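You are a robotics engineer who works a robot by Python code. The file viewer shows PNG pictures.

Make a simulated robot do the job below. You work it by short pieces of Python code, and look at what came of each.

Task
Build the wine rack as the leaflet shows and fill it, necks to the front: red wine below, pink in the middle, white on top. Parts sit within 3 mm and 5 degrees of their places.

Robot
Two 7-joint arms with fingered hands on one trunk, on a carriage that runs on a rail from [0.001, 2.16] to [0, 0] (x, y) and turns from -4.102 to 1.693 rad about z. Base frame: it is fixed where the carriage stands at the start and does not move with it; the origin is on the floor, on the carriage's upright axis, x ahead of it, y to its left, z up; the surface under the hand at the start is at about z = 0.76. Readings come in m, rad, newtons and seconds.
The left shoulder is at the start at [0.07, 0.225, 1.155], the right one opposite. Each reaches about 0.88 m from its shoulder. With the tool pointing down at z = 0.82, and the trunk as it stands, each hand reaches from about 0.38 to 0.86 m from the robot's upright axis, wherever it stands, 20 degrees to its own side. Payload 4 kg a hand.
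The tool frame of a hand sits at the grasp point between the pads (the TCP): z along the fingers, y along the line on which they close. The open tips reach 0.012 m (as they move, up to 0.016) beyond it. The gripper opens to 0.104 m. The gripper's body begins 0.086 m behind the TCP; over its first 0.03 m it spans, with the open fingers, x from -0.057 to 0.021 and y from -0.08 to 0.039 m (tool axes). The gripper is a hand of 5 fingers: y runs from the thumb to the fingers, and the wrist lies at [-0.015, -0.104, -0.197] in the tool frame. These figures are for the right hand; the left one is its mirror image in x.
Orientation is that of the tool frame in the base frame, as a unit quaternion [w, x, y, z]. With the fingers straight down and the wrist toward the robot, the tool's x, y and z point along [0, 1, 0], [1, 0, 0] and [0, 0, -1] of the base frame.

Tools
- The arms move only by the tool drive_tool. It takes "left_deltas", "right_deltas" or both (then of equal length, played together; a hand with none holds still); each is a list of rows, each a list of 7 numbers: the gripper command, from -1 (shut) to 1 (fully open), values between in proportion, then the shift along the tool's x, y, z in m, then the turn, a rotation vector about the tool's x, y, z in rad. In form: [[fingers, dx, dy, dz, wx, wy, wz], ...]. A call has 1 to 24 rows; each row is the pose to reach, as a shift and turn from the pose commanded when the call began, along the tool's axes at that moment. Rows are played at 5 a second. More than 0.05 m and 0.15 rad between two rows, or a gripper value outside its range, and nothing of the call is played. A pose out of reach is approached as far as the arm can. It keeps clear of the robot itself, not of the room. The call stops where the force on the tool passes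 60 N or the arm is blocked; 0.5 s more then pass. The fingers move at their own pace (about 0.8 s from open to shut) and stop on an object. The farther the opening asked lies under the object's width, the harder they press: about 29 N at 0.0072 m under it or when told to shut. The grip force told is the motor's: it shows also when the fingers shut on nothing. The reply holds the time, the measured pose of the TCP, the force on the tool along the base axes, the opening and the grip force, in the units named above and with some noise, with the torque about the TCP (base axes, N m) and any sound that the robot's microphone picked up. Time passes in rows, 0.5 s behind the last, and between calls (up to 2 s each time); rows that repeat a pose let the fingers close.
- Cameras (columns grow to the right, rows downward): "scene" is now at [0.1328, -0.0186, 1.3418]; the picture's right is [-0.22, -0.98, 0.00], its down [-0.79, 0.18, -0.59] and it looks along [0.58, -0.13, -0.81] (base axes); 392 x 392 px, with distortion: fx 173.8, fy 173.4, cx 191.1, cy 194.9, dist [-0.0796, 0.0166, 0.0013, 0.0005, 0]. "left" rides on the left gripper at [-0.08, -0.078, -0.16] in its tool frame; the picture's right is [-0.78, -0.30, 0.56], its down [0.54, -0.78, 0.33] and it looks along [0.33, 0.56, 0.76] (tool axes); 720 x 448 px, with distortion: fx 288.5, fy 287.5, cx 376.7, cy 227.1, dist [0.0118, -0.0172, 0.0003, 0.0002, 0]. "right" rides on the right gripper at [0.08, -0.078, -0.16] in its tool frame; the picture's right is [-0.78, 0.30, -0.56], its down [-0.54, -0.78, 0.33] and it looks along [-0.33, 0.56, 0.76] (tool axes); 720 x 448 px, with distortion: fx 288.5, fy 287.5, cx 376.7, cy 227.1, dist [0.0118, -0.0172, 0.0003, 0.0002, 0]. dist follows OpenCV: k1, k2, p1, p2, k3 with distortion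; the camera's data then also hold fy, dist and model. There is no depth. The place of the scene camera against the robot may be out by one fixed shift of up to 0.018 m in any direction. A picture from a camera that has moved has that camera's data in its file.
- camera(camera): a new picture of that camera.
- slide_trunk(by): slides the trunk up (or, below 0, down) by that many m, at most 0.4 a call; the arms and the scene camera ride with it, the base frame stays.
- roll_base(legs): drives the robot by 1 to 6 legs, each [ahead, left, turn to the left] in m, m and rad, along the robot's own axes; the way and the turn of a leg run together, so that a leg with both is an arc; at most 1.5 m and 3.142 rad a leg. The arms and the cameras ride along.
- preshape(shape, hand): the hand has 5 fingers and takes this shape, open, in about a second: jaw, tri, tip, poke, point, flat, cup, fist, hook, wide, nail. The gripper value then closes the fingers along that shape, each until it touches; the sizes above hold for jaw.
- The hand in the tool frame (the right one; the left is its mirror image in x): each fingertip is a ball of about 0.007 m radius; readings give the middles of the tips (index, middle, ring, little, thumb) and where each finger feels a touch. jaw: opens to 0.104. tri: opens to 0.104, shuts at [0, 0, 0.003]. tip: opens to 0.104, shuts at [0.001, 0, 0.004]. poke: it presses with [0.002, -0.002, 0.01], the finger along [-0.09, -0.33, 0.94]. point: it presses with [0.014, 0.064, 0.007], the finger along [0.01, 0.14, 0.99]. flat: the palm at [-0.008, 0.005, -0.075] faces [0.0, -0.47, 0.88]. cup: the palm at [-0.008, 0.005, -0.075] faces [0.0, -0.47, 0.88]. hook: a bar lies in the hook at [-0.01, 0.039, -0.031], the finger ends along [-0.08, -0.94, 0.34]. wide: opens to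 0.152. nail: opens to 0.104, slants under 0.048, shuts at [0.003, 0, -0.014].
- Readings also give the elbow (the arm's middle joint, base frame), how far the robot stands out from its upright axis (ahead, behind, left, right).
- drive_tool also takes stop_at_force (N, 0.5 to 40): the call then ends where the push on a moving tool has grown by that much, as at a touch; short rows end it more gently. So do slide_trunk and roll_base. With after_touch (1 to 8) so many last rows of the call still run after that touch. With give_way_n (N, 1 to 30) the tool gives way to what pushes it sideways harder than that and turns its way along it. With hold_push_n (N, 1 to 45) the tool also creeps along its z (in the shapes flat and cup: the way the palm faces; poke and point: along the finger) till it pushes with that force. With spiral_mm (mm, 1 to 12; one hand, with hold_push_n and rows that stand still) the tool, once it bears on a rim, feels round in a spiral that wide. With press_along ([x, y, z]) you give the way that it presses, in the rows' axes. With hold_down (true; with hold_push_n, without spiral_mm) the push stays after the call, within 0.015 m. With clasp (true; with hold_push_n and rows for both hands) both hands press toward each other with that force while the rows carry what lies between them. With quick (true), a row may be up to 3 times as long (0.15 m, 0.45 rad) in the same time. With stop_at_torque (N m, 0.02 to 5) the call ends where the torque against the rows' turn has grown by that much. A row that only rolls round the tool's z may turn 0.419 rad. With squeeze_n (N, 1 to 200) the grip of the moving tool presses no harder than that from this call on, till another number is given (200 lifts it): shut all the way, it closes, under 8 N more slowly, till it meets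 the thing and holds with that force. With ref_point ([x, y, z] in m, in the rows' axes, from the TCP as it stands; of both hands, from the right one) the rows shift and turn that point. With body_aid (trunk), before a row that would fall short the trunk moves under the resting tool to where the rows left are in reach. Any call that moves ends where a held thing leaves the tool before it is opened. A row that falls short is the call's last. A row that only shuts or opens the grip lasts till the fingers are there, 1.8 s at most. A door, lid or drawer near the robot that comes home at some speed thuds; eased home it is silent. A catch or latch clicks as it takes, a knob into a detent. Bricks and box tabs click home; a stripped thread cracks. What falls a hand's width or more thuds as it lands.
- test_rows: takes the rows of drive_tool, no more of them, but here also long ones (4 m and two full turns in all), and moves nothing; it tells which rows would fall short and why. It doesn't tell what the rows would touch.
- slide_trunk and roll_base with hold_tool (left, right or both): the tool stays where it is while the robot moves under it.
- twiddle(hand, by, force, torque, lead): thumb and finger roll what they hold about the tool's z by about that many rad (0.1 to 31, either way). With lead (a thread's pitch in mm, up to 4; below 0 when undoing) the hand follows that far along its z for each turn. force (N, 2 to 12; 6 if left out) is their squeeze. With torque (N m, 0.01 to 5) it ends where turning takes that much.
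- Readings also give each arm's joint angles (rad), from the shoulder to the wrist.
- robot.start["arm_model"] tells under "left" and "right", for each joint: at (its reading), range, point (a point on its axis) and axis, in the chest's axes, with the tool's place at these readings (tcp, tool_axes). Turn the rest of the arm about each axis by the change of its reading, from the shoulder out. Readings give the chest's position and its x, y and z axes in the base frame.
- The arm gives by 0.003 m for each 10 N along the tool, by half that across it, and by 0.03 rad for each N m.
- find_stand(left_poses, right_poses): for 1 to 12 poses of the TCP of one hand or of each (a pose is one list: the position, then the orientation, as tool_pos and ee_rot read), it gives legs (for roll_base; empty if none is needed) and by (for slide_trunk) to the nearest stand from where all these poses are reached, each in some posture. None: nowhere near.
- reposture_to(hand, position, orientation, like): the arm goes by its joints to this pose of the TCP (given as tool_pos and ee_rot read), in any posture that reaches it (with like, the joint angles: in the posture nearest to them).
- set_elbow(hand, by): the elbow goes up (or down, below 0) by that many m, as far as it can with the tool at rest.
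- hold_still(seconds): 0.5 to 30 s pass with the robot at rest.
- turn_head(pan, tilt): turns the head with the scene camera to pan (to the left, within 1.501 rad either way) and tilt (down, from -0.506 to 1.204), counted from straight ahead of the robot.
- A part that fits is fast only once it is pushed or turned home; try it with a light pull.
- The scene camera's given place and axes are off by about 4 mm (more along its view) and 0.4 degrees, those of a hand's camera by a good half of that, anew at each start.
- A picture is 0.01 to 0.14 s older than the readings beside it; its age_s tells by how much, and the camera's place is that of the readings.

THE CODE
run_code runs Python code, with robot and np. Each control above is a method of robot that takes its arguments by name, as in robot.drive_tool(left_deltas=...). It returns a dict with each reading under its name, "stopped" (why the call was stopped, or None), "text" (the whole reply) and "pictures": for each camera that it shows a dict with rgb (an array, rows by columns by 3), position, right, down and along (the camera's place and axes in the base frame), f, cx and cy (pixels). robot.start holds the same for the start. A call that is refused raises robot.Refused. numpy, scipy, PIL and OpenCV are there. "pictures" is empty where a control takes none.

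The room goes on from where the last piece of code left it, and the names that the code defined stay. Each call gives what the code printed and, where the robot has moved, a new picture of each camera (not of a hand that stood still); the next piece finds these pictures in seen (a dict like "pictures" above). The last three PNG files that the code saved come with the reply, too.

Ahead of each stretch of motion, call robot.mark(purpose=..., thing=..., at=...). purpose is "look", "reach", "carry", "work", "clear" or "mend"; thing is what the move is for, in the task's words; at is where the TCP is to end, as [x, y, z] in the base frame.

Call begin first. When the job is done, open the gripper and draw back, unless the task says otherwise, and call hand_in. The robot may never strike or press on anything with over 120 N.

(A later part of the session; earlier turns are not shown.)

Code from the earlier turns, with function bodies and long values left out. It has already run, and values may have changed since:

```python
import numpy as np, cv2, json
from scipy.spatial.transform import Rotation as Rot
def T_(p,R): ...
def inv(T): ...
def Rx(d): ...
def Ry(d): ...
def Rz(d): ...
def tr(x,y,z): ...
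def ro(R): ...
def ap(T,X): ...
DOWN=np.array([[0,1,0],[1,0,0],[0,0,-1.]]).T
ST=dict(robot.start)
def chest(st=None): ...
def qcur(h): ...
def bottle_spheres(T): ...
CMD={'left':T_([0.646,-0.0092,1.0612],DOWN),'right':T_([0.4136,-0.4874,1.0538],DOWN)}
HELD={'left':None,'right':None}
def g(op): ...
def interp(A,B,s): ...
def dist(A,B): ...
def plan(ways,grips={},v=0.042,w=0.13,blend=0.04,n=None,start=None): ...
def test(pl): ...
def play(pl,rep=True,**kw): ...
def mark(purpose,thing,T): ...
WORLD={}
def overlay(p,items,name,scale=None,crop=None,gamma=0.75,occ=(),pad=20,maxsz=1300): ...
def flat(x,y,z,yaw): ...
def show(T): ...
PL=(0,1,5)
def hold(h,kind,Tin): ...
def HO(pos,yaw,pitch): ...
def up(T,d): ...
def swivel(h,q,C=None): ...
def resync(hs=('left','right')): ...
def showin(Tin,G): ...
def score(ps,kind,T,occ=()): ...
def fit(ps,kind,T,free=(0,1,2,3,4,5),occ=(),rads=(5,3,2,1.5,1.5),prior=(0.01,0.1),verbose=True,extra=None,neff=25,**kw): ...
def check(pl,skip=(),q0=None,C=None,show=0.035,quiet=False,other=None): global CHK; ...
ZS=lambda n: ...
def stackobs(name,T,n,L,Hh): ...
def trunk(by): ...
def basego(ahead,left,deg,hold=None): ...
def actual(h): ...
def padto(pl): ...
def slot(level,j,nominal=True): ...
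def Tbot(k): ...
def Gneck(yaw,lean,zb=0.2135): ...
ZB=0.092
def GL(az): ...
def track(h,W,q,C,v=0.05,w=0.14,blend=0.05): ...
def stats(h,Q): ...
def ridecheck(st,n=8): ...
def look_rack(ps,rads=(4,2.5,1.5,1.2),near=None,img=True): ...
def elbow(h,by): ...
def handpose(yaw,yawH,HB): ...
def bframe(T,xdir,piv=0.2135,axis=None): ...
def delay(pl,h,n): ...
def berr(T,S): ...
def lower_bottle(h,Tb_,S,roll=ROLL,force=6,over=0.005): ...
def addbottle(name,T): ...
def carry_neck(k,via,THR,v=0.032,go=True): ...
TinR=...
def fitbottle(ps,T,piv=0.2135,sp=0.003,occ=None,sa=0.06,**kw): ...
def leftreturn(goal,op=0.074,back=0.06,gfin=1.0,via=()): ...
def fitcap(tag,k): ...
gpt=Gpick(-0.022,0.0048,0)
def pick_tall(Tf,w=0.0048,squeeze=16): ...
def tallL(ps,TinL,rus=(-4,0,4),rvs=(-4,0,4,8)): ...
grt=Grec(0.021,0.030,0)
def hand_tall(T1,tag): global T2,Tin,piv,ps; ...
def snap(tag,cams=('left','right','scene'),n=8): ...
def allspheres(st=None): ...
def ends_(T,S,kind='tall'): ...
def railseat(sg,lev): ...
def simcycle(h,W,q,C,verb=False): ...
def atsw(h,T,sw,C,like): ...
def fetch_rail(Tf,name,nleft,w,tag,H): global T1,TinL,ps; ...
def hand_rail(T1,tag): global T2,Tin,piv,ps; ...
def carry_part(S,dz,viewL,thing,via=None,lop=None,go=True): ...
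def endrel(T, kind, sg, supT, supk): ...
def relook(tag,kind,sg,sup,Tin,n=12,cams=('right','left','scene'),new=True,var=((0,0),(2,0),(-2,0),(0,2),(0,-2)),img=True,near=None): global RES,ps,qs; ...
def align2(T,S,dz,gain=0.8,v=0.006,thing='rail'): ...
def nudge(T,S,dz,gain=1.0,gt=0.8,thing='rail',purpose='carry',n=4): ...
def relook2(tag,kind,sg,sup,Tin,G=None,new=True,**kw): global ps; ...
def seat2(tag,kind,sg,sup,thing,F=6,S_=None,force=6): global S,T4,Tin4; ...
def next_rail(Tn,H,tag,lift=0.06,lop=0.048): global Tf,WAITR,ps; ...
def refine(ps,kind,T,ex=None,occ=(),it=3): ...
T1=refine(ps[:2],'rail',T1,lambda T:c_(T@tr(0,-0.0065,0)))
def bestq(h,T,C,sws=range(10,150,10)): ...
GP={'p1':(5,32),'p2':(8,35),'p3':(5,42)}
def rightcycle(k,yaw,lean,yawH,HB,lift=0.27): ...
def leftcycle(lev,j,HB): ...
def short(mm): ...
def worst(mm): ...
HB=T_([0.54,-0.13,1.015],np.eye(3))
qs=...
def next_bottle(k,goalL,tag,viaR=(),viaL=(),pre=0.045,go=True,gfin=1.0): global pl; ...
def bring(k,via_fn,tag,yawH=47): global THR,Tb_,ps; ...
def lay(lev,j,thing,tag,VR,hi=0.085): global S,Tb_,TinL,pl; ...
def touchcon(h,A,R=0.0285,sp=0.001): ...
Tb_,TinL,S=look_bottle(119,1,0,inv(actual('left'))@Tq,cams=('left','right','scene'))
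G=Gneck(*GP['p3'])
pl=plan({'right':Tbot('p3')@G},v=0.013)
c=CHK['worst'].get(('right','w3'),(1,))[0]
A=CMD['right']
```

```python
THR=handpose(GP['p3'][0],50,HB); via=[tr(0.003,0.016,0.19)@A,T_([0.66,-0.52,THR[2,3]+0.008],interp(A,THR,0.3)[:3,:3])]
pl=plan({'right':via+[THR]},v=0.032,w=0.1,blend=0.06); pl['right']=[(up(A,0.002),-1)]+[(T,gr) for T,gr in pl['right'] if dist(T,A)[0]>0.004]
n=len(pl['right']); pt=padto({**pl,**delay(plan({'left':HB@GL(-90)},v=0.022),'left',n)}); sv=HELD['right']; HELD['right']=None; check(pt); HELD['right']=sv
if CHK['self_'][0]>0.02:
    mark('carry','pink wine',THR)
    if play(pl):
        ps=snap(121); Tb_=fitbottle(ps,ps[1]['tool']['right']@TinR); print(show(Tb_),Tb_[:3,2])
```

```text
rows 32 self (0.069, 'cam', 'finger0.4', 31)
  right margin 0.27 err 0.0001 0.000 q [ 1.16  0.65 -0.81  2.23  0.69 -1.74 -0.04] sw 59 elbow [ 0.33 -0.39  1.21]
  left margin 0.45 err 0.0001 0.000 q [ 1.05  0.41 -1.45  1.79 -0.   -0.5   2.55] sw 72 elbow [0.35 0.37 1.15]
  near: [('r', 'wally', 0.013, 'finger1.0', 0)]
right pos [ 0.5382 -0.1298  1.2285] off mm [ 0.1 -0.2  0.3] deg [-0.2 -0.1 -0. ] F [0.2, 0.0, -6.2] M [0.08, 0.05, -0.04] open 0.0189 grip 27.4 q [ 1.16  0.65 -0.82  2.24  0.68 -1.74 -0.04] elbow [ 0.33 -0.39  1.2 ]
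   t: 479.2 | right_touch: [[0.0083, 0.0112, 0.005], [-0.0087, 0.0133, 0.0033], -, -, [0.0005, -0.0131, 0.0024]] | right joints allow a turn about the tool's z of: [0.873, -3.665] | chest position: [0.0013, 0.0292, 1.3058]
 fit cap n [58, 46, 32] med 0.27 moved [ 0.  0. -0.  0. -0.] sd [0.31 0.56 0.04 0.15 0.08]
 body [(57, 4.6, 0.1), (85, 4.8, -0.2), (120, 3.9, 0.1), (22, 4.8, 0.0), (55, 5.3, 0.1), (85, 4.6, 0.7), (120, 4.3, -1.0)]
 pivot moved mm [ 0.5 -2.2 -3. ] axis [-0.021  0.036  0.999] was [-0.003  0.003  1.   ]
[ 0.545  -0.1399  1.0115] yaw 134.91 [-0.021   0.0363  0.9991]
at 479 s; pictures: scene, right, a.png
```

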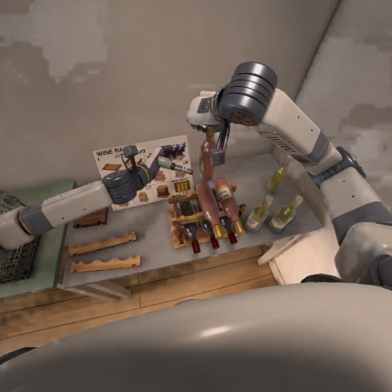

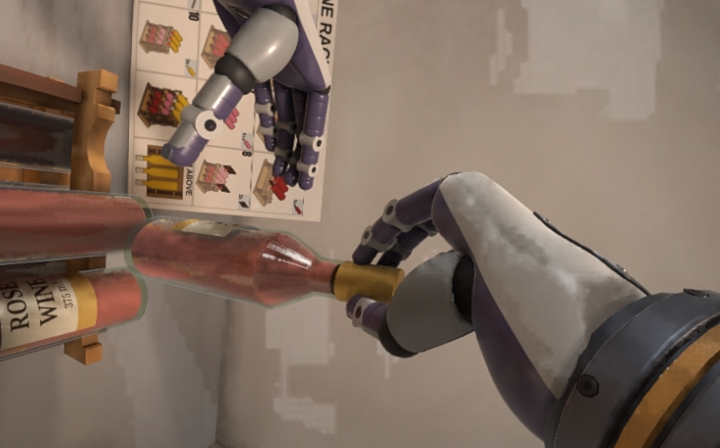

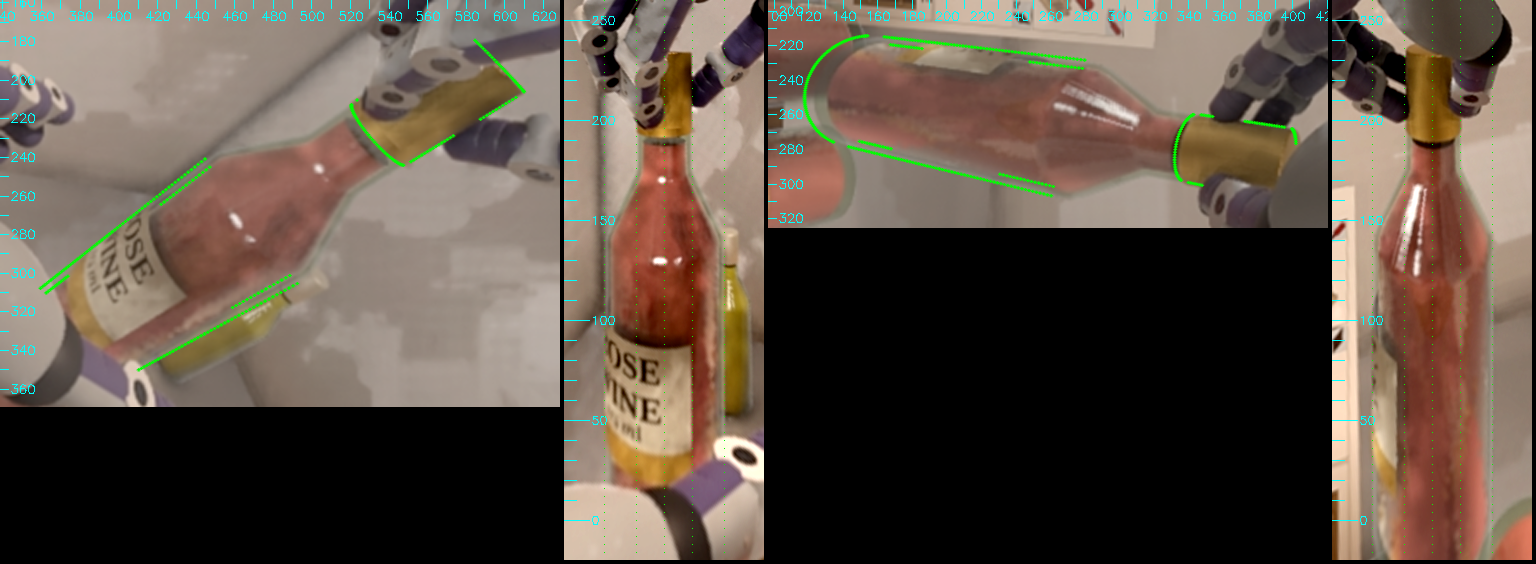

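```python
def look_bottle(tag,lev,j,Tin,cams=('left','scene'),near=None,h='left',roll=None,sp=0.002):
    global ps,qs
    ps=snap(tag,cams); A=ps[0]['tool'][h]; T=A@Tin
    for p in ps: p['S']=np.vstack([p['S'],bottle_spheres(T)])
    qs=look_rack(ps,near=near,img=False)
    Tq=fitbottle(qs,T,piv=ZB,sp=sp,sa=0.1,extra=touchcon(h,A,sp=0.0007)); S_=slot(lev,j,False); berr(Tq,S_)
    Tq=bframe(Tq,T[:3,0],piv=ZB); D=inv(T)@Tq; print(' in hand moved',((ap(D,[0,0,ZB])-[0,0,ZB])*1e3).round(1),np.degrees(Rot.from_matrix(D[:3,:3]).as_rotvec()).round(1))
    return Tq,inv(A)@Tq,S_
VR1b=T_([0.52,-0.25,1.24],Rz(45)@Rx(-10)@DOWN)
print(lay(1,1,'pink wine',122,[VR1b]))
```

```text
rows 6 self (0.016, 'thumb.1', 'held', 5)
  left margin 0.44 err 0.0001 0.000 q [ 1.    0.39 -1.41  1.77 -0.07 -0.47  2.56] sw 69 elbow [0.35 0.36 1.13]
  near: []
  test: every row is in reach
off [ 0.3  1.7 -1.2] None
left pos [ 0.5437 -0.1393  1.1037] off mm [1.4 0.9 0.2] deg [ 0.1 -0.2  0.2] F [-0.3, -0.6, -0.6] M [0.09, -0.09, -0.01] open 0.0471 grip 28.7 q [ 1.    0.39 -1.41  1.77 -0.07 -0.48  2.55] elbow [0.34 0.36 1.13]
   t: 483.7 | left_mean force: [0.05, 0.03, 0.22] | left_touch: [[-0.005, 0.0299, 0.0038], [0.0114, 0.0303, 0.0045], [0.0281, 0.0307, 0.0013], -, [0.0002, -0.0279, 0.0027]] | right_mean force: [0.12, 0.04, -6.75] | right_touch: [[0.0059, 0.011, 0.0056], [-0.0083, 0.013, 0.0028], -, -, [0.0002, -0.0133, 0.0037]] | left joints allow a turn about the tool's z of: [6.109, -2.967] | chest position: [0.0013, 0.0293, 1.3053]
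left ok True
rows 23 self (0.013, 'held', 'finger1.0', 3)
  left margin 0.45 err 0.0001 0.000 q [ 0.64  0.57 -1.18  1.74 -0.97  0.33  1.56] sw 62 elbow [0.26 0.42 1.07]
  right margin 0.21 err 0.0001 0.000 q [ 1.04  0.92 -0.4   1.96  1.35 -1.7  -0.1 ] sw 49 elbow [ 0.26 -0.46  1.21]
  near: [('l', 's1M', 0.008, 'held', 8), ('l', 'railB1', 0.01, 'held', 22), ('l', 'railF1', 0.01, 'held', 22)]
  test: every row is in reach
left pos [ 0.4654 -0.0552  0.9766] off mm [-2.7  2.6 -0.7] deg [0.  0.3 0.1] F [-0.4, -0.5, -0.5] M [0.0, 0.0, 0.02] open 0.0452 grip 29.4 q [ 0.64  0.57 -1.18  1.74 -0.95  0.33  1.55] elbow [0.26 0.42 1.07]
right pos [ 0.5206 -0.2483  1.2386] off mm [ 0.6  1.7 -1.4] deg [-0.2 -0.4 -0.2] F [0.0, 0.7, 0.9] M [0.02, -0.02, -0.01] open 0.0579 grip 0.1 q [ 1.05  0.93 -0.43  1.96  1.35 -1.68 -0.1 ] elbow [ 0.26 -0.47  1.22]
   t: 490.1 | left_touch: [[-0.0044, 0.0291, 0.0034], [0.011, 0.03, 0.0037], [0.0266, 0.0292, -0.0001], -, [0.0003, -0.0291, 0.0037]] | left joints allow a turn about the tool's z of: [4.363, -3.491] | right joints allow a turn about the tool's z of: [3.142, -2.967] | chest position: [0.0012, 0.0294, 1.3059]
l/base 19 0.17 | l/tallL0 69 0.34 | l/railB1 83 0.18 | l/railF1 111 0.20 | r/base 93 0.29 | r/lowR 17 0.46 | r/railB0 28 0.43 | r/railF0 15 0.92 | r/tallR0 95 0.10 | r/railB1 78 0.23 | r/railF1 79 0.21 | s/base 236 0.33 | s/lowL 42 0.35 | s/railB0 9 0.36 | s/railF0 41 0.28 | s/tallL0 60 0.19 | s/railB1 39 0.18 | s/railF1 111 0.33
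 cams [[0.0, 0.0, 0.0], [1.6, -0.5, 0.9], [0.4, -0.9, -0.9]]
base [ 0.4882 -0.1268  0.76  ] yaw 89.89
 cap scores [0.69, 0.58, 0.57, 0.56, 0.56, 0.55, 0.47, 0.47]
 fit cap n [95, 24, 96] med 0.41 moved [-1.   0.2 -0.   0.   0.3] sd [0.65 0.46 0.03 0.13 0.19]
 body [(120, 6.3, -1.2), (21, 6.2, 2.4), (128, 5.5, -1.2)]
 pivot moved mm [ 1.5 -1.2 -2.1] axis [-0.999  0.021  0.031] was [-1.     0.013  0.014]
bottle - slot at back rail [-1.5 -2.3 19.6] front rail [-1.5 -0.7 22.6]
 in hand moved [ 2.3 -0.7 -1.5] [-0.3 -1.8  0. ]
True
at 490 s; pictures: scene, right, left, a.png
```

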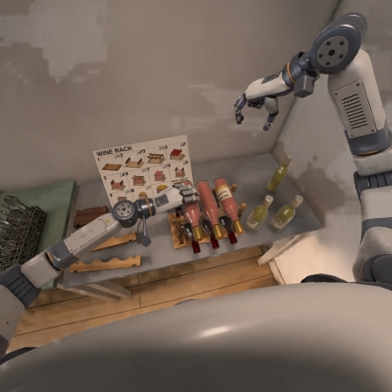

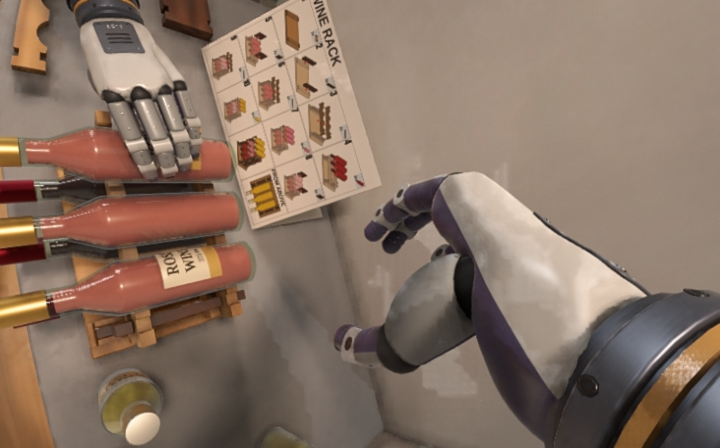

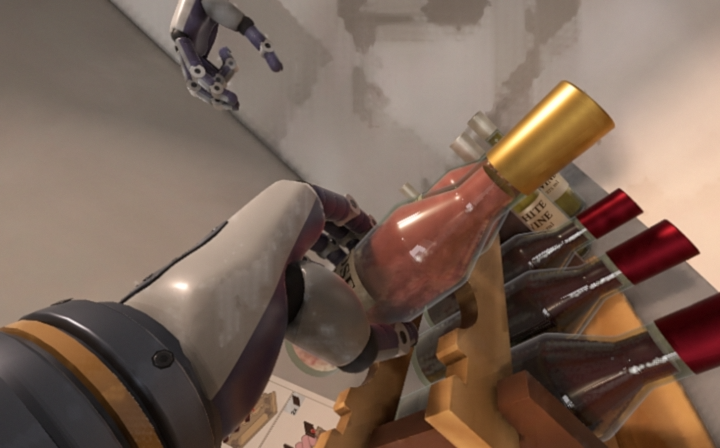

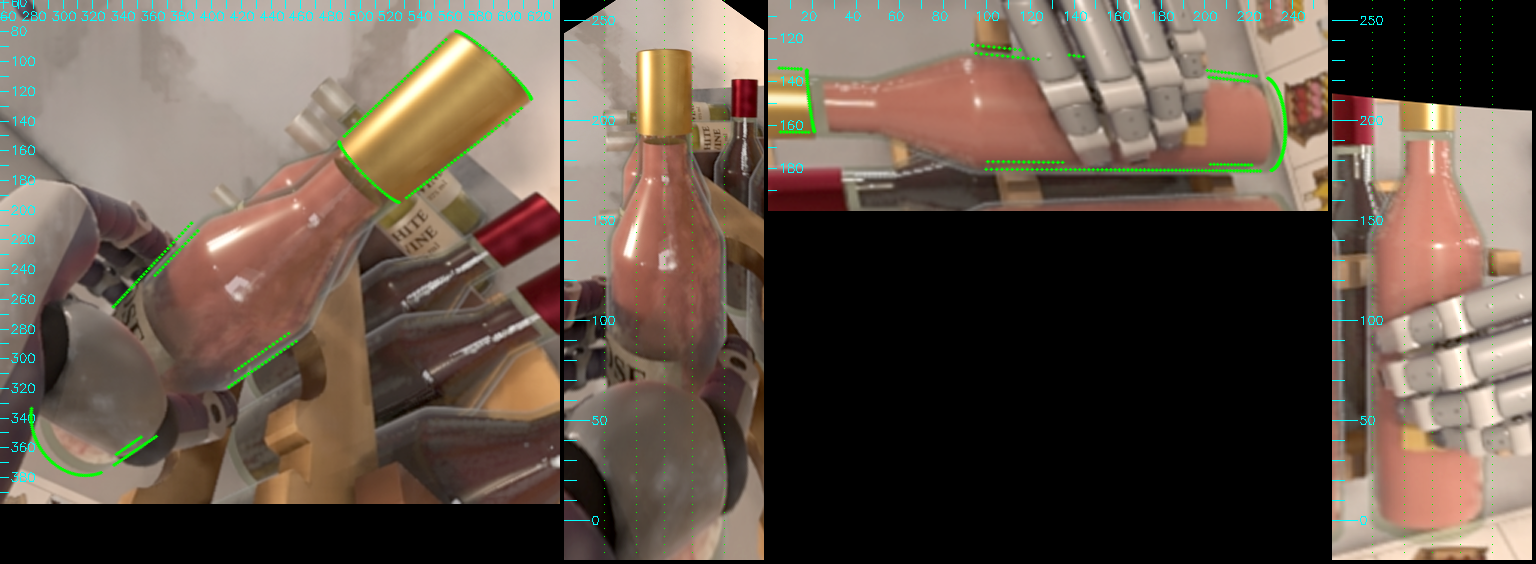

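```python
mark('carry','pink wine',S@ro(Rz(45))@inv(TinL))
Tq=lower_bottle('left',Tb_,S); berr(Tq,S)
Tb_,TinL,S=look_bottle(123,1,1,inv(actual('left'))@Tq,cams=('left','right','scene'))
```

```text
stopped: False | down mm 20.6 of 21.7 dF [0.9 2.1 4.7]
left pos [ 0.4682 -0.0539  0.9552] off mm [1.4 1.5 4.9] deg [-0.2 -0.2 -0. ] F [0.5, 1.6, 4.2] M [-0.15, -0.02, 0.02] open 0.0454 grip 29.2 q [ 0.56  0.54 -1.12  1.68 -0.94  0.37  1.43] elbow [0.24 0.41 1.05]
   t: 492.5 | left_touch: [[-0.0049, 0.0291, 0.0031], [0.0112, 0.0301, 0.0039], [0.027, 0.0299, -0.0004], -, [0.0015, -0.029, 0.003]] | left joints allow a turn about the tool's z of: [4.189, -2.967] | chest position: [-0.0004, 0.031, 1.3066]
bottle - slot at back rail [0.7 0.8 1.2] front rail [0.7 1.  1. ]
l/base 24 0.11 | l/tallL0 98 0.30 | l/railB1 55 0.25 | l/railF1 94 0.41 | r/base 122 0.36 | r/lowR 32 0.19 | r/railB0 35 0.47 | r/railF0 17 0.58 | r/tallR0 97 0.19 | r/railB1 80 0.28 | r/railF1 70 0.17 | s/base 231 0.33 | s/lowL 45 0.48 | s/railB0 6 0.40 | s/railF0 37 0.47 | s/tallR0 6 0.15 | s/tallL0 52 0.27 | s/railB1 44 0.23 | s/railF1 97 0.28
 cams [[0.0, 0.0, 0.0], [-1.1, 0.7, 0.2], [0.1, -0.8, -0.6]]
base [ 0.4877 -0.1264  0.76  ] yaw 89.81
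 cap scores [0.54, 0.52, 0.51, 0.5, 0.49, 0.47, 0.47, 0.44]
 fit cap n [71, 47, 83] med 0.37 moved [ 0.  0.  0.  0. -0.] sd [0.73 0.57 0.05 0.15 0.2 ]
 body [(22, 5.9, 0.3), (128, 5.0, -0.7)]
 pivot moved mm [ 1.5 -1.8 -0.3] axis [-1.     0.008 -0.015] was [-1.     0.03  -0.005]
bottle - slot at back rail [ 2.1 -0.9  1.9] front rail [ 2.2 -0.3  0.3]
 in hand moved [ 1.4  1.  -1.5] [0.6 0.5 0. ]
at 492 s; pictures: scene, left, a.png
```

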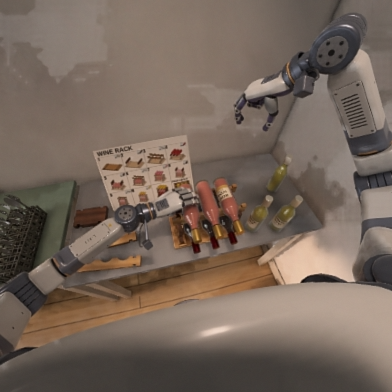

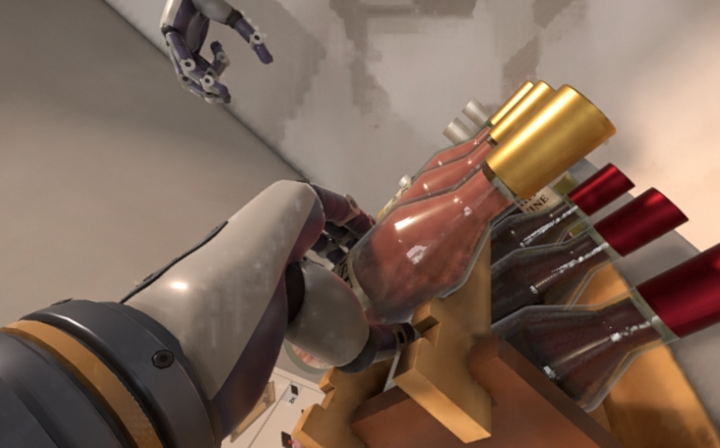

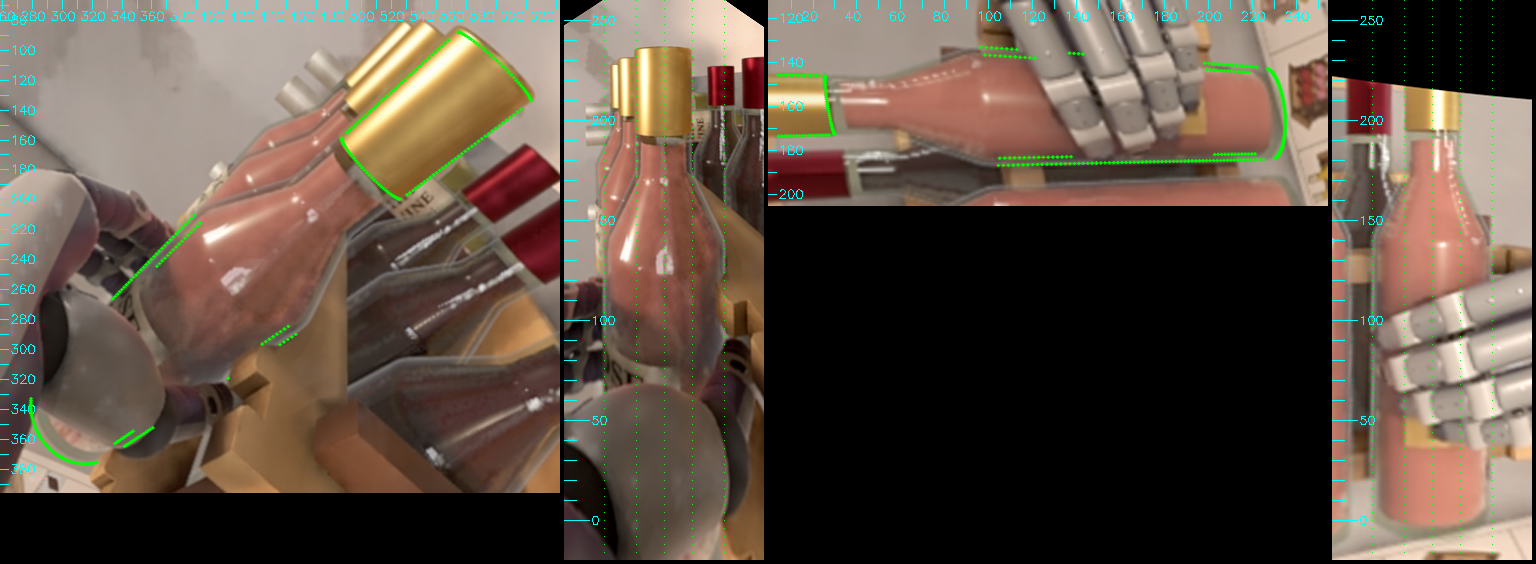

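```python
addbottle('s1L',slot(1,1,False))
HT=HO((0.53,0.07,1.08),-3,66); WAITR=HT@grt@tr(0,0,-0.075); dy=0.092; dzt=0.07
TBt=flat(0.6252,0.4012,ZS(2),-2.1); PRE=up(TBt@gpt,0.04); Pg=tr(0,-dy,0)@PRE; A=actual('left'); resync()
pll=leftreturn(Pg,via=[T_([0.52,0.17,0.99],interp(A,Pg,0.5)[:3,:3]),T_([0.59,0.30,0.88],interp(A,Pg,0.95)[:3,:3])])
plr=delay(plan({'right':[tr(0,-dy,-dzt)@WAITR]},grips={'right':g(0.04)},v=0.035,w=0.11),'right',8)
pl=padto({**pll,**plr}); check(pl); print(test(pl))
```

```text
rows 20 self (0.246, 'finger3.2', 'finger0.0', 0)
  left margin 0.03 err 0.0001 0.000 q [ 1.54  0.62 -2.54  1.34  0.42 -0.33  1.9 ] sw 140 elbow [0.36 0.44 1.28]
  right margin 0.07 err 0.0000 0.000 q [ 1.15  0.29 -0.87  1.52  0.87 -1.94  0.91] sw 51 elbow [ 0.37 -0.28  1.18]
  near: [('l', 's1L', 0.005, 'thumb.1', 0), ('l', 'railF1', 0.006, 'thumb.2', 0), ('l', 'tallL0', 0.007, 'thumb.0', 0), ('l', 's1M', 0.009, 'finger0.0', 0), ('l', 'leaf', 0.012, 'finger0.0', 18), ('l', 'TB', 0.03, 'thumb.0', 19)]
  test: every row is in reach
True
at 492 s; pictures: scene
```

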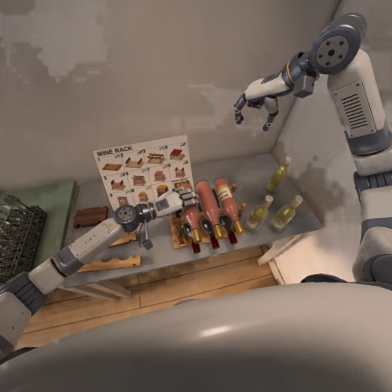

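```python
C=chest(); A=actual('left'); A1=A@tr(0,0,-0.06); Pg=tr(-0.03,-dy,0.04)@PRE
for p in([0.52,0.17,0.99],[0.48,0.2,1.0],[0.55,0.12,1.02],[0.5,0.22,0.95]):
  for s in(0.1,0.4,0.7,1.0):
    for extra in(0,25,-25):
        R=interp(A,Pg,s)[:3,:3]; W=[A,A1,T_(p,Ry(extra)@R),Pg]
        Q,e=track('left',W,qcur('left'),C); st=stats('left',Q)
        if st[0]>0.2: print(p,s,extra,np.round(st,2),'sw %.0f'%swivel('left',Q[-1]),Q[-1].round(2),round(e,4))
B=actual('right'); Wg=tr(0,-dy,-dzt)@WAITR
for p in([0.54,-0.14,1.16],[0.60,-0.14,1.16],[0.48,-0.14,1.16],[0.54,-0.18,1.12],[0.54,-0.08,1.2]):
  for s in(0.0,0.5,1.0):
        Q,e=track('right',[B,T_(p,interp(B,Wg,s)[:3,:3]),Wg],qcur('right'),C); st=stats('right',Q); print(p,s,np.round(st,2),'sw %.0f'%swivel('right',Q[-1]))
```

```text
[0.52, 0.17, 0.99] 0.1 -25 [0.52 0.31 9.77] sw 113 [ 1.37  0.9  -2.04  1.57  0.61 -0.58  1.32] 0.0001
[0.52, 0.17, 0.99] 0.4 -25 [0.54 0.23 7.4 ] sw 99 [ 1.1   0.95 -1.65  1.57  0.64 -0.68  1.07] 0.0002
[0.52, 0.17, 0.99] 0.7 -25 [0.37 0.21 6.57] sw 102 [ 1.16  0.95 -1.74  1.57  0.64 -0.66  1.13] 0.0001
[0.52, 0.17, 0.99] 1.0 0 [0.22 0.33 8.71] sw 126 [ 1.55  0.82 -2.34  1.57  0.54 -0.49  1.58] 0.0001
[0.52, 0.17, 0.99] 1.0 -25 [0.29 0.24 8.01] sw 103 [ 1.18  0.94 -1.77  1.57  0.64 -0.65  1.15] 0.0001
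[0.48, 0.2, 1.0] 0.1 -25 [ 0.62  0.3  10.22] sw 107 [ 1.26  0.93 -1.88  1.57  0.63 -0.62  1.21] 0.0001
[0.48, 0.2, 1.0] 0.4 -25 [0.44 0.24 8.48] sw 93 [ 0.98  0.95 -1.48  1.57  0.64 -0.73  0.98] 0.0002
[0.48, 0.2, 1.0] 0.7 -25 [0.26 0.22 6.82] sw 99 [ 1.09  0.95 -1.63  1.57  0.64 -0.69  1.07] 0.0001
[0.48, 0.2, 1.0] 1.0 0 [0.23 0.34 8.86] sw 124 [ 1.53  0.83 -2.31  1.57  0.55 -0.5   1.54] 0.0001
[0.55, 0.12, 1.02] 0.1 -25 [0.4  0.28 8.81] sw 118 [ 1.45  0.87 -2.17  1.57  0.59 -0.54  1.42] 0.0001
[0.55, 0.12, 1.02] 0.4 -25 [0.54 0.18 5.99] sw 107 [ 1.25  0.93 -1.86  1.57  0.63 -0.63  1.2 ] 0.0001
[0.55, 0.12, 1.02] 0.7 -25 [0.4  0.22 6.94] sw 109 [ 1.29  0.93 -1.92  1.57  0.63 -0.61  1.24] 0.0001
[0.55, 0.12, 1.02] 1.0 -25 [0.34 0.26 8.42] sw 106 [ 1.24  0.94 -1.85  1.57  0.63 -0.63  1.19] 0.0001
[0.5, 0.22, 0.95] 0.1 -25 [ 0.6   0.32 10.75] sw 110 [ 1.32  0.92 -1.97  1.57  0.62 -0.6   1.27] 0.0001
[0.5, 0.22, 0.95] 0.4 -25 [0.59 0.26 8.73] sw 96 [ 1.03  0.95 -1.55  1.57  0.64 -0.71  1.02] 0.0001
[0.5, 0.22, 0.95] 0.7 -25 [0.42 0.25 6.31] sw 92 [ 0.96  0.95 -1.45  1.57  0.64 -0.73  0.97] 0.0
[0.5, 0.22, 0.95] 1.0 0 [0.27 0.28 8.04] sw 123 [ 1.52  0.84 -2.29  1.57  0.56 -0.51  1.53] 0.0001
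[0.5, 0.22, 0.95] 1.0 -25 [0.31 0.25 7.39] sw 99 [ 1.1   0.95 -1.65  1.57  0.64 -0.68  1.08] 0.0001
[0.54, -0.14, 1.16] 0.0 [0.04 0.13 3.72] sw 48
[0.54, -0.14, 1.16] 0.5 [0.07 0.17 3.39] sw 50
[0.54, -0.14, 1.16] 1.0 [0.03 0.15 3.58] sw 56
[0.6, -0.14, 1.16] 0.0 [0.03 0.15 3.61] sw 47
[0.6, -0.14, 1.16] 0.5 [0.06 0.15 3.41] sw 49
[0.6, -0.14, 1.16] 1.0 [0.05 0.13 3.63] sw 51
[0.48, -0.14, 1.16] 0.0 [0.05 0.14 4.12] sw 49
[0.48, -0.14, 1.16] 0.5 [0.07 0.21 3.66] sw 52
[0.48, -0.14, 1.16] 1.0 [0.03 0.17 4.03] sw 61
[0.54, -0.18, 1.12] 0.0 [0.03 0.14 4.14] sw 46
[0.54, -0.18, 1.12] 0.5 [0.06 0.15 3.51] sw 49
[0.54, -0.18, 1.12] 1.0 [0.04 0.13 3.45] sw 51
[0.54, -0.08, 1.2] 0.0 [0.05 0.14 3.48] sw 49
[0.54, -0.08, 1.2] 0.5 [0.08 0.2  3.52] sw 52
[0.54, -0.08, 1.2] 1.0 [0.03 0.16 4.03] sw 62
at 492 s; pictures: none, as the robot has not moved
```

```python
mark('reach','tall side',PRE); elbow('right',0.065); resync()
Pg=tr(-0.025,-dy,0.03)@PRE
pll=leftreturn(Pg,via=[T_([0.5,0.22,0.95],Ry(-25)@interp(A,Pg,0.7)[:3,:3])])
plr=delay(plan({'right':[tr(0,-dy,-dzt)@WAITR]},grips={'right':g(0.04)},v=0.035,w=0.11),'right',7)
pl=padto({**pll,**plr}); check(pl); print(test(pl))
```

```text
right elbow None [0.2256, -0.4939, 1.2808] sw 67 [ 1.32  1.12 -0.84  1.96  1.5  -1.43 -0.06]
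rows 20 self (0.246, 'finger3.2', 'finger0.0', 0)
  left margin 0.42 err 0.0000 0.000 q [ 0.96  0.92 -1.46  1.52  0.64 -0.71  0.97] sw 93 elbow [0.25 0.51 1.18]
  right margin 0.25 err 0.0001 0.000 q [ 1.34  0.4  -1.17  1.52  1.13 -1.75  1.03] sw 69 elbow [ 0.38 -0.31  1.24]
  near: [('l', 's1L', 0.005, 'thumb.1', 0), ('l', 'railF1', 0.006, 'thumb.2', 0), ('l', 'tallL0', 0.007, 'thumb.0', 0), ('l', 's1M', 0.009, 'finger0.0', 0), ('l', 'leaf', 0.032, 'finger0.0', 19)]
  test: every row is in reach
True
at 494 s; pictures: scene
```

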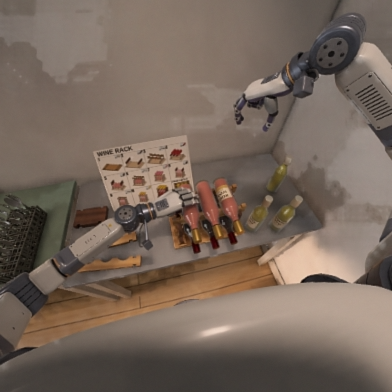

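```python
if play(pl):
    y0=ST['robot x, y, heading'][1]
    if ridecheck((y0+dy,0,chest()[2,3]-1.155))>0.012:
        basego(0,dy,0)
        B0=WORLD['base'][1].copy(); ps=snap(124,('right','scene','left')); qs=look_rack(ps[:2]); d=WORLD['base'][1][:3,3]-B0[:3,3]; print('shift',d)
        Tf=fit(ps[2:],'talltop',TBt,free=PL,rads=(10,6,4,2.5,1.5),prior=(0.008,0.1)); print(show(Tf),score(ps[2:],'talltop',Tf)); overlay(ps[2],[('talltop',Tf)],'b.png',maxsz=800)
```

```text
left pos [0.6013 0.332  0.8529] off mm [ 0.3  0.8 -1.4] deg [ 0.4 -0.1 -0. ] F [0.5, 0.4, 1.0] M [0.0, 0.01, -0.04] open 0.0986 grip 0.0 q [ 0.93  0.92 -1.43  1.52  0.63 -0.72  0.96] elbow [0.25 0.51 1.17]
right pos [ 0.5742 -0.0468  1.1077] off mm [ 2.7 -1.6  1.8] deg [ 0.3  0.2 -0.1] F [-0.9, -0.6, -1.1] M [0.01, 0.01, 0.02] open 0.0399 grip 0.1 q [ 1.34  0.4  -1.16  1.51  1.13 -1.75  1.03] elbow [ 0.38 -0.31  1.24]
   t: 499.8 | left joints allow a turn about the tool's z of: [0.349, -2.618] | right joints allow a turn about the tool's z of: [1.571, -2.094] | chest position: [-0.001, 0.0291, 1.306]
ride [('l', 'leaf', 0.033, 'finger0.0'), ('l', 'TB', 0.055, 'finger0.0'), ('l', 'crate', 0.056, 'fore'), ('l', 'desk', 0.056, 'finger2.0')]
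base None [-0.0011, 0.1193, -0.013]
r/base 379 0.41 | r/lowL 106 0.18 | r/railB0 29 0.15 | r/railF0 28 0.36 | r/tallL0 149 0.26 | r/railB1 53 0.21 | r/railF1 86 0.23 | s/base 250 0.28 | s/lowL 75 0.33 | s/railB0 32 0.16 | s/railF0 54 0.34 | s/tallL0 162 0.35 | s/railB1 103 0.24 | s/railF1 107 0.24
 cams [[0.0, 0.0, 0.0], [-0.2, 0.0, -0.5]]
base [ 0.4853 -0.1254  0.76  ] yaw 89.93
shift [-0.0024  0.001   0.    ]
 fit talltop n [146] med 0.26 moved [-0.3 -0.6 -0. ] sd [0.09 0.08 0.09]
[0.6246 0.4015 0.7795] yaw -2.14 0.7396406654139236
at 502 s; pictures: scene, right, left, a.png, b.png
```

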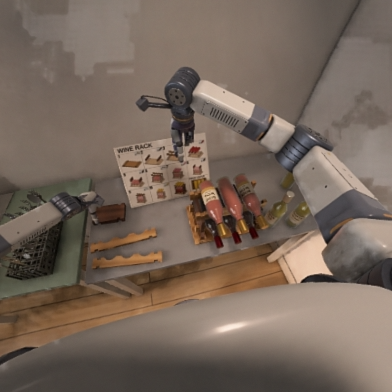

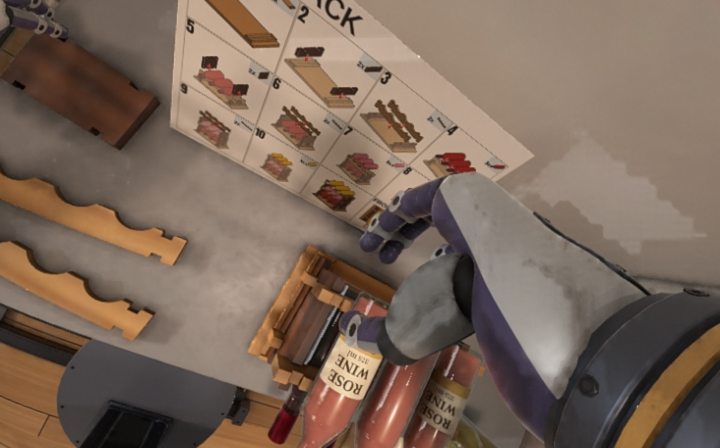

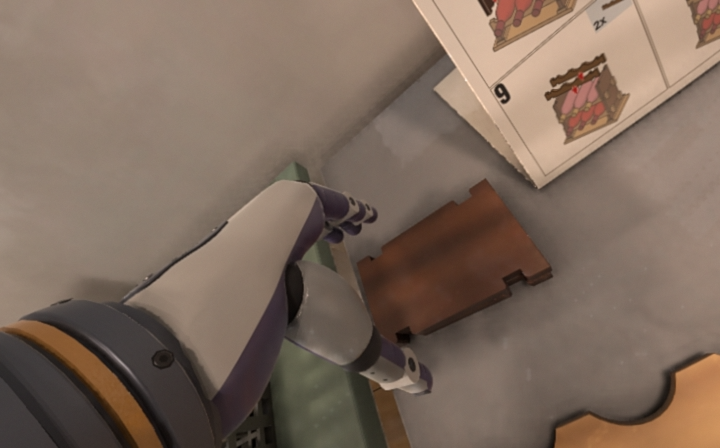

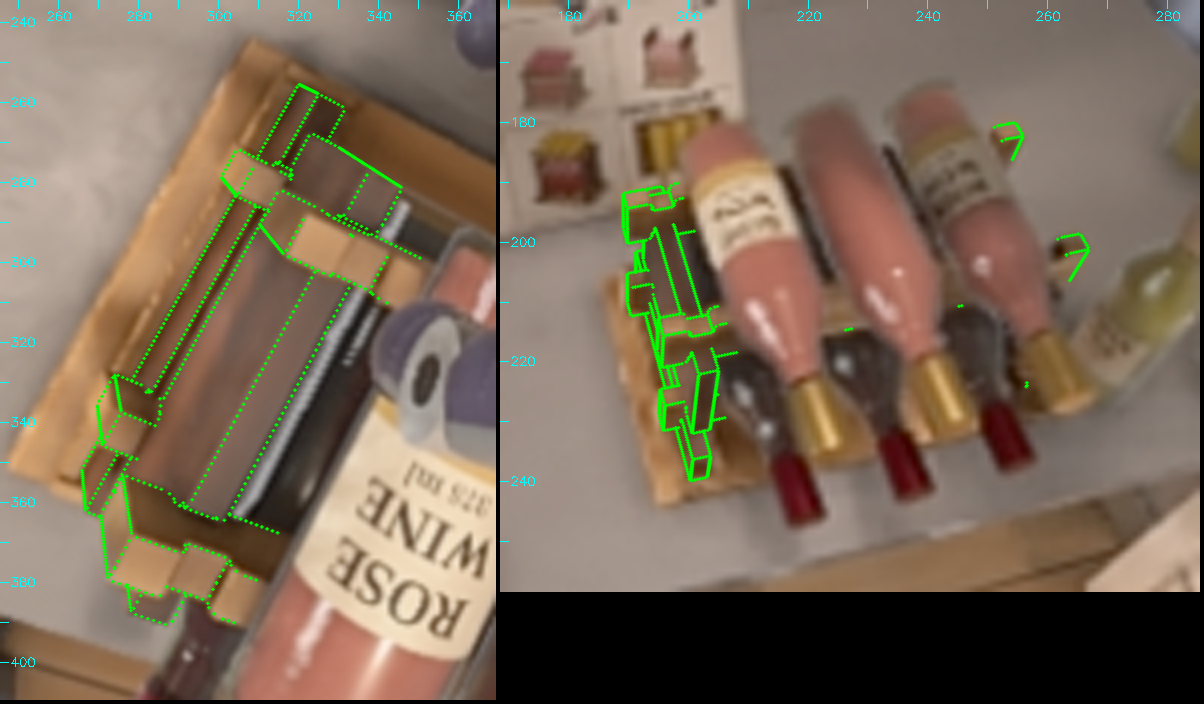

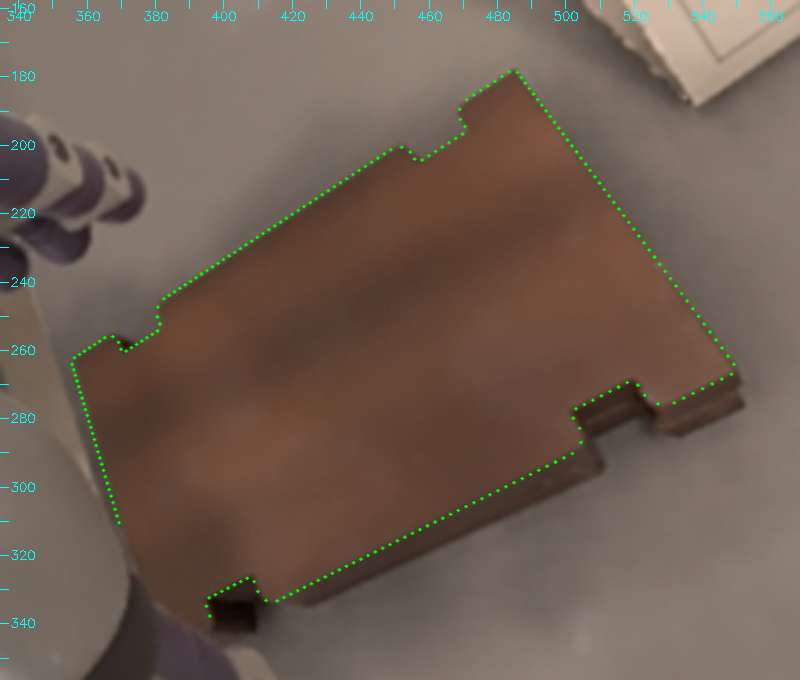

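```python
resync(); PRE=up(Tf@gpt,0.03); mark('reach','tall side',Tf@gpt)
play(plan({'left':[PRE]},v=0.02))
ok=pick_tall(Tf,w=0.0048); print(ok)
def lift_tall(Tf,name,nleft,tag,HT,dzt=0):
    global TinL,T1,ps
    TinL=inv(actual('left'))@Tf; showin(TinL,gpt); hold('left','tall',TinL); stackobs(name,Tf,nleft,0.075,0.045); HL=HT@inv(TinL); mark('carry','tall side',HL)
    if dzt: trunk(dzt); print(ST['left_touch'],ST['left_ft_force'])
    resync(); A=CMD['left']
    pl=plan({'left':[tr(-0.03,-0.01,0.14-dzt)@A,HL]},v=0.035,w=0.12,blend=0.05)
    if not dzt: pl['left']=[(up(A,0.002),-1)]+[(T,gr) for T,gr in pl['left'] if dist(T,A)[0]>0.004]
    check(pl,skip=(name,'table')); near=min([v[0] for kk,v in CHK['worst'].items()]+[1])
    if not(test(pl) and CHK['self_'][0]>0.012 and near>0.012): return False
    if not play(pl): return False
    ps=snap(tag); T1=tallL(ps,TinL); return True
if ok: print(lift_tall(Tf,'TB',1,125,HT,dzt))
```

```text
left pos [0.6251 0.4264 0.8141] off mm [-0.4  2.9 -0.2] deg [-0.1 -0.1 -0.2] F [-0.7, 0.2, 0.9] M [-0.01, 0.0, 0.01] open 0.0986 grip 0.0 q [ 0.91  0.82 -1.44  1.32  0.66 -0.61  0.88] elbow [0.27 0.58 1.16]
   t: 503.1 | left joints allow a turn about the tool's z of: [0.175, -2.094] | chest position: [0.0009, 0.1213, 1.3059]
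tips [ 0.0583  0.0588  0.0607  0.0572 -0.0587] [ 0.0033  0.0045  0.0002 -0.019   0.0025]
off [-0.9 -0.2 -0.3] None
left pos [0.6251 0.4243 0.7839] off mm [-0.1  1.7 -0.7] deg [ 0.2  0.  -0. ] F [0.6, 0.2, -0.2] M [0.03, 0.03, -0.04] open 0.0857 grip 16.7 q [ 0.86  0.77 -1.43  1.23  0.63 -0.56  0.89] elbow [0.27 0.56 1.14]
   t: 506.2 | left_mean force: [0.04, -0.09, -0.1] | left_touch: [[-0.0062, 0.0472, -0.0013], [0.0115, 0.0466, 0.0037], -, -, [-0.0004, -0.0427, 0.0008]] | right_mean force: [-0.28, -0.02, 0.18] | left joints allow a turn about the tool's z of: [0.175, -1.92] | chest position: [0.001, 0.1213, 1.3059]
[[-0.0062, 0.0516, 0.004], [0.0107, 0.0514, 0.0034], [0.0275, 0.0468, 0.001], [0.0422, 0.0484, -0.0147], [-0.0001, -0.0481, 0.004]]
True
in hand: part moved (u,v,w) mm [-0.5  0.5  0.2] deg [-0.1  0.   0.1]
trunk None [0.0013, 0.1213, 1.3762]
[[-0.007, 0.0466, -0.0002], [0.0108, 0.0466, 0.0043], None, None, [0.0009, -0.0433, 0.0009]] [-1.1, 0.1, -0.6]
rows 15 self (0.046, 'finger0.1', 'thumb.0', 14)
  left margin 0.55 err 0.0000 0.000 q [ 0.54  0.32 -1.45  1.77 -1.24 -1.38  1.66] sw 49 elbow [0.25 0.43 1.1 ]
  near: []
  test: every row is in reach
left pos [0.5292 0.0894 1.0838] off mm [ 2.4 -2.3  2.4] deg [-0.1  0.2 -0.1] F [0.0, 0.2, -0.4] M [0.0, 0.03, 0.02] open 0.0863 grip 16.3 q [ 0.55  0.31 -1.44  1.77 -1.23 -1.38  1.65] elbow [0.25 0.43 1.1 ]
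   t: 511.1 | left_touch: [[-0.0059, 0.0459, -0.0012], [0.0111, 0.0458, 0.0045], -, -, [-0.0011, -0.044, 0.0016]] | left joints allow a turn about the tool's z of: [3.142, -1.222] | chest position: [0.0017, 0.1211, 1.3746]
scores [np.float64(0.65), np.float64(0.65), np.float64(0.65), np.float64(0.65), np.float64(0.65), np.float64(0.65)]
 fit tall n [149, 82] med 0.21 moved [-0.  0. -0.  0.  0.  0.] sd [0.06 0.06 0.08 0.11 0.09 0.06]
in hand: part moved (u,v,w) mm [-1.  1.  0.] deg [ 0.2  2.  -0.2]
True
at 511 s; pictures: scene, right, left, a.png
```

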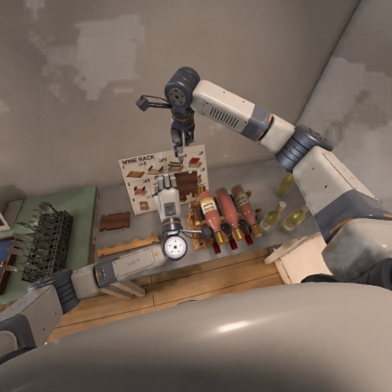

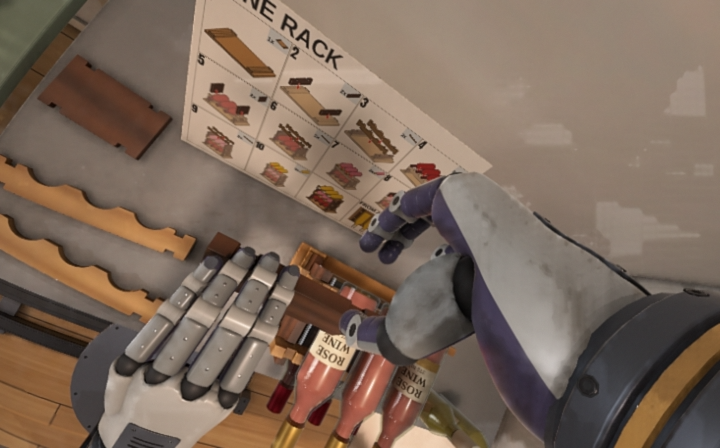

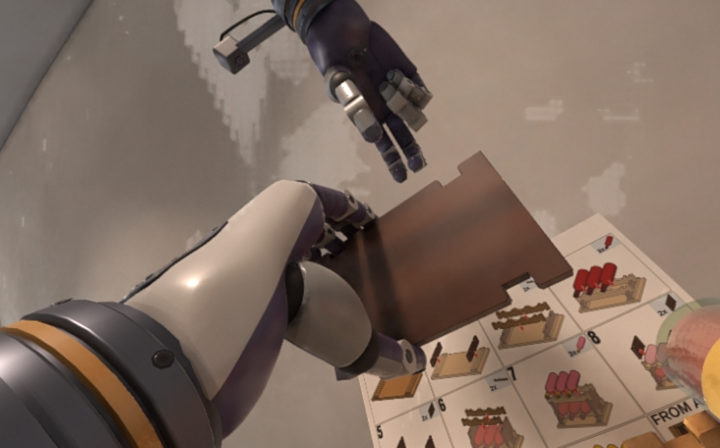

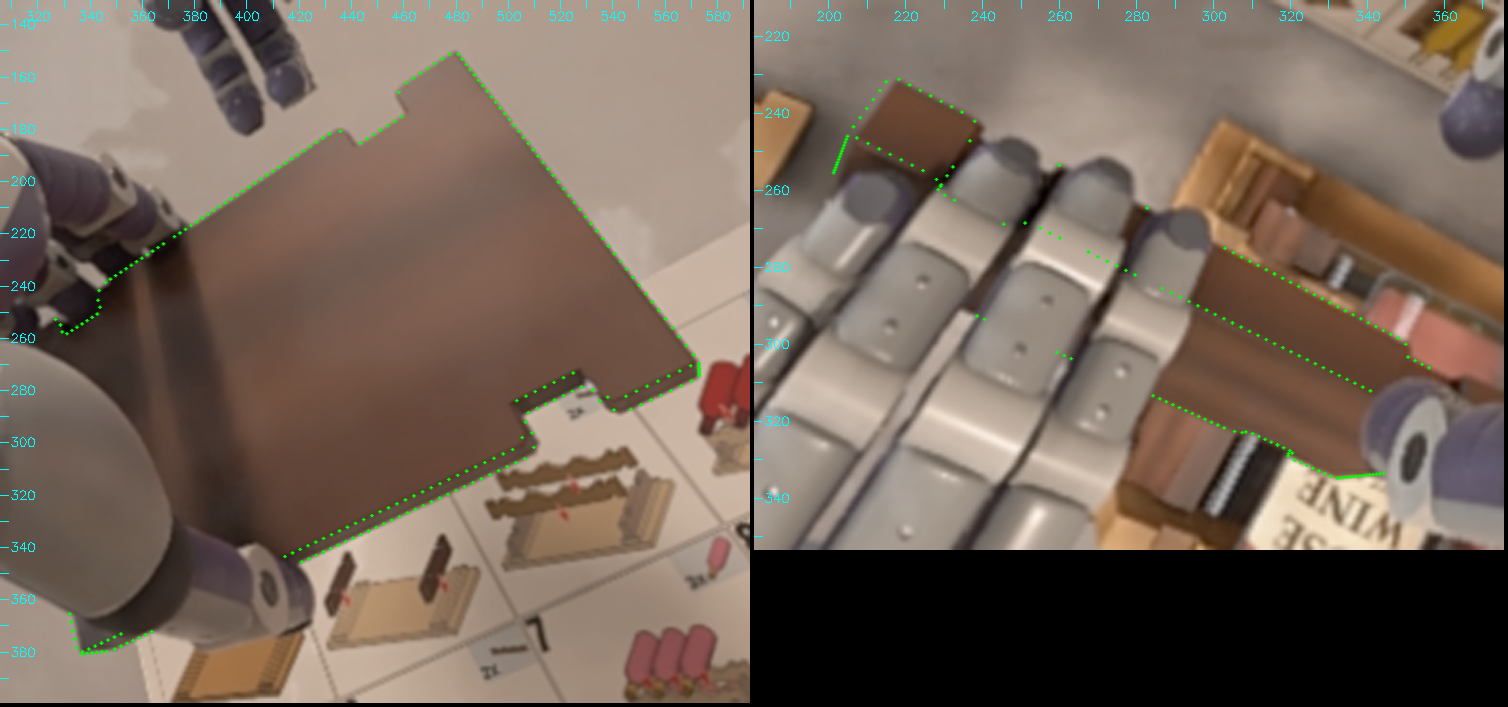

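```python
print(hand_tall(T1,126))
```

```text
rows 6 self (0.011, 'held', 'finger0.0', 3)
  right margin 0.26 err 0.0000 0.000 q [ 1.21  0.46 -1.21  1.65  1.06 -1.66  1.08] sw 69 elbow [ 0.36 -0.24  1.27]
  near: []
  test: every row is in reach
taker off [-1.1 -0.7 -0.1]
right pos [0.5433 0.0445 1.1115] off mm [-0.3 -1.9  1.2] deg [-0.1  0.1 -0.2] F [0.2, 0.5, -0.9] M [-0.01, 0.0, -0.02] open 0.0085 grip 14.8 q [ 1.2   0.46 -1.2   1.64  1.06 -1.67  1.08] elbow [ 0.37 -0.24  1.27]
   t: 514.5 | left_mean force: [-0.45, 0.07, -1.29] | left_touch: [[-0.0057, 0.0459, 0.0003], [0.0116, 0.0456, 0.0043], -, -, [0.0, -0.0444, 0.0013]] | right_mean force: [0.29, 0.04, -0.15] | right_touch: [[0.0091, 0.0039, 0.0048], [-0.0085, 0.0046, 0.0034], -, -, [-0.0004, -0.0095, 0.0036]] | right joints allow a turn about the tool's z of: [1.92, -2.269] | chest position: [0.0016, 0.1208, 1.3746]
left pos [0.4848 0.1045 1.1029] off mm [ 1.4  1.5 -1.1] deg [-0.   0.1  0.1] F [-0.3, 0.3, 0.3] M [0.0, 0.02, 0.02] open 0.0988 grip 0.1 q [ 0.5   0.38 -1.47  1.94 -1.26 -1.44  1.56] elbow [0.23 0.45 1.09]
   t: 516.7 | right_touch: [[0.0093, 0.005, 0.0039], [-0.0088, 0.0058, 0.0043], -, -, [0.0001, -0.009, 0.0027]] | left joints allow a turn about the tool's z of: [3.665, -1.396] | chest position: [0.0016, 0.1209, 1.375]
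scores [np.float64(0.59), np.float64(0.59), np.float64(0.59), np.float64(0.59), np.float64(0.59), np.float64(0.59)]
 fit tall n [150, 155] med 0.26 moved [-0.  0.  0.  0.  0. -0.] sd [0.06 0.07 0.07 0.09 0.08 0.08]
in hand: part moved (u,v,w) mm [ 0.6 -2.   2.1] deg [-0.2 -0.7  1.3]
[ 0.0159  0.0284 -0.0004]
True
at 517 s; pictures: scene, right, left, a.png
```

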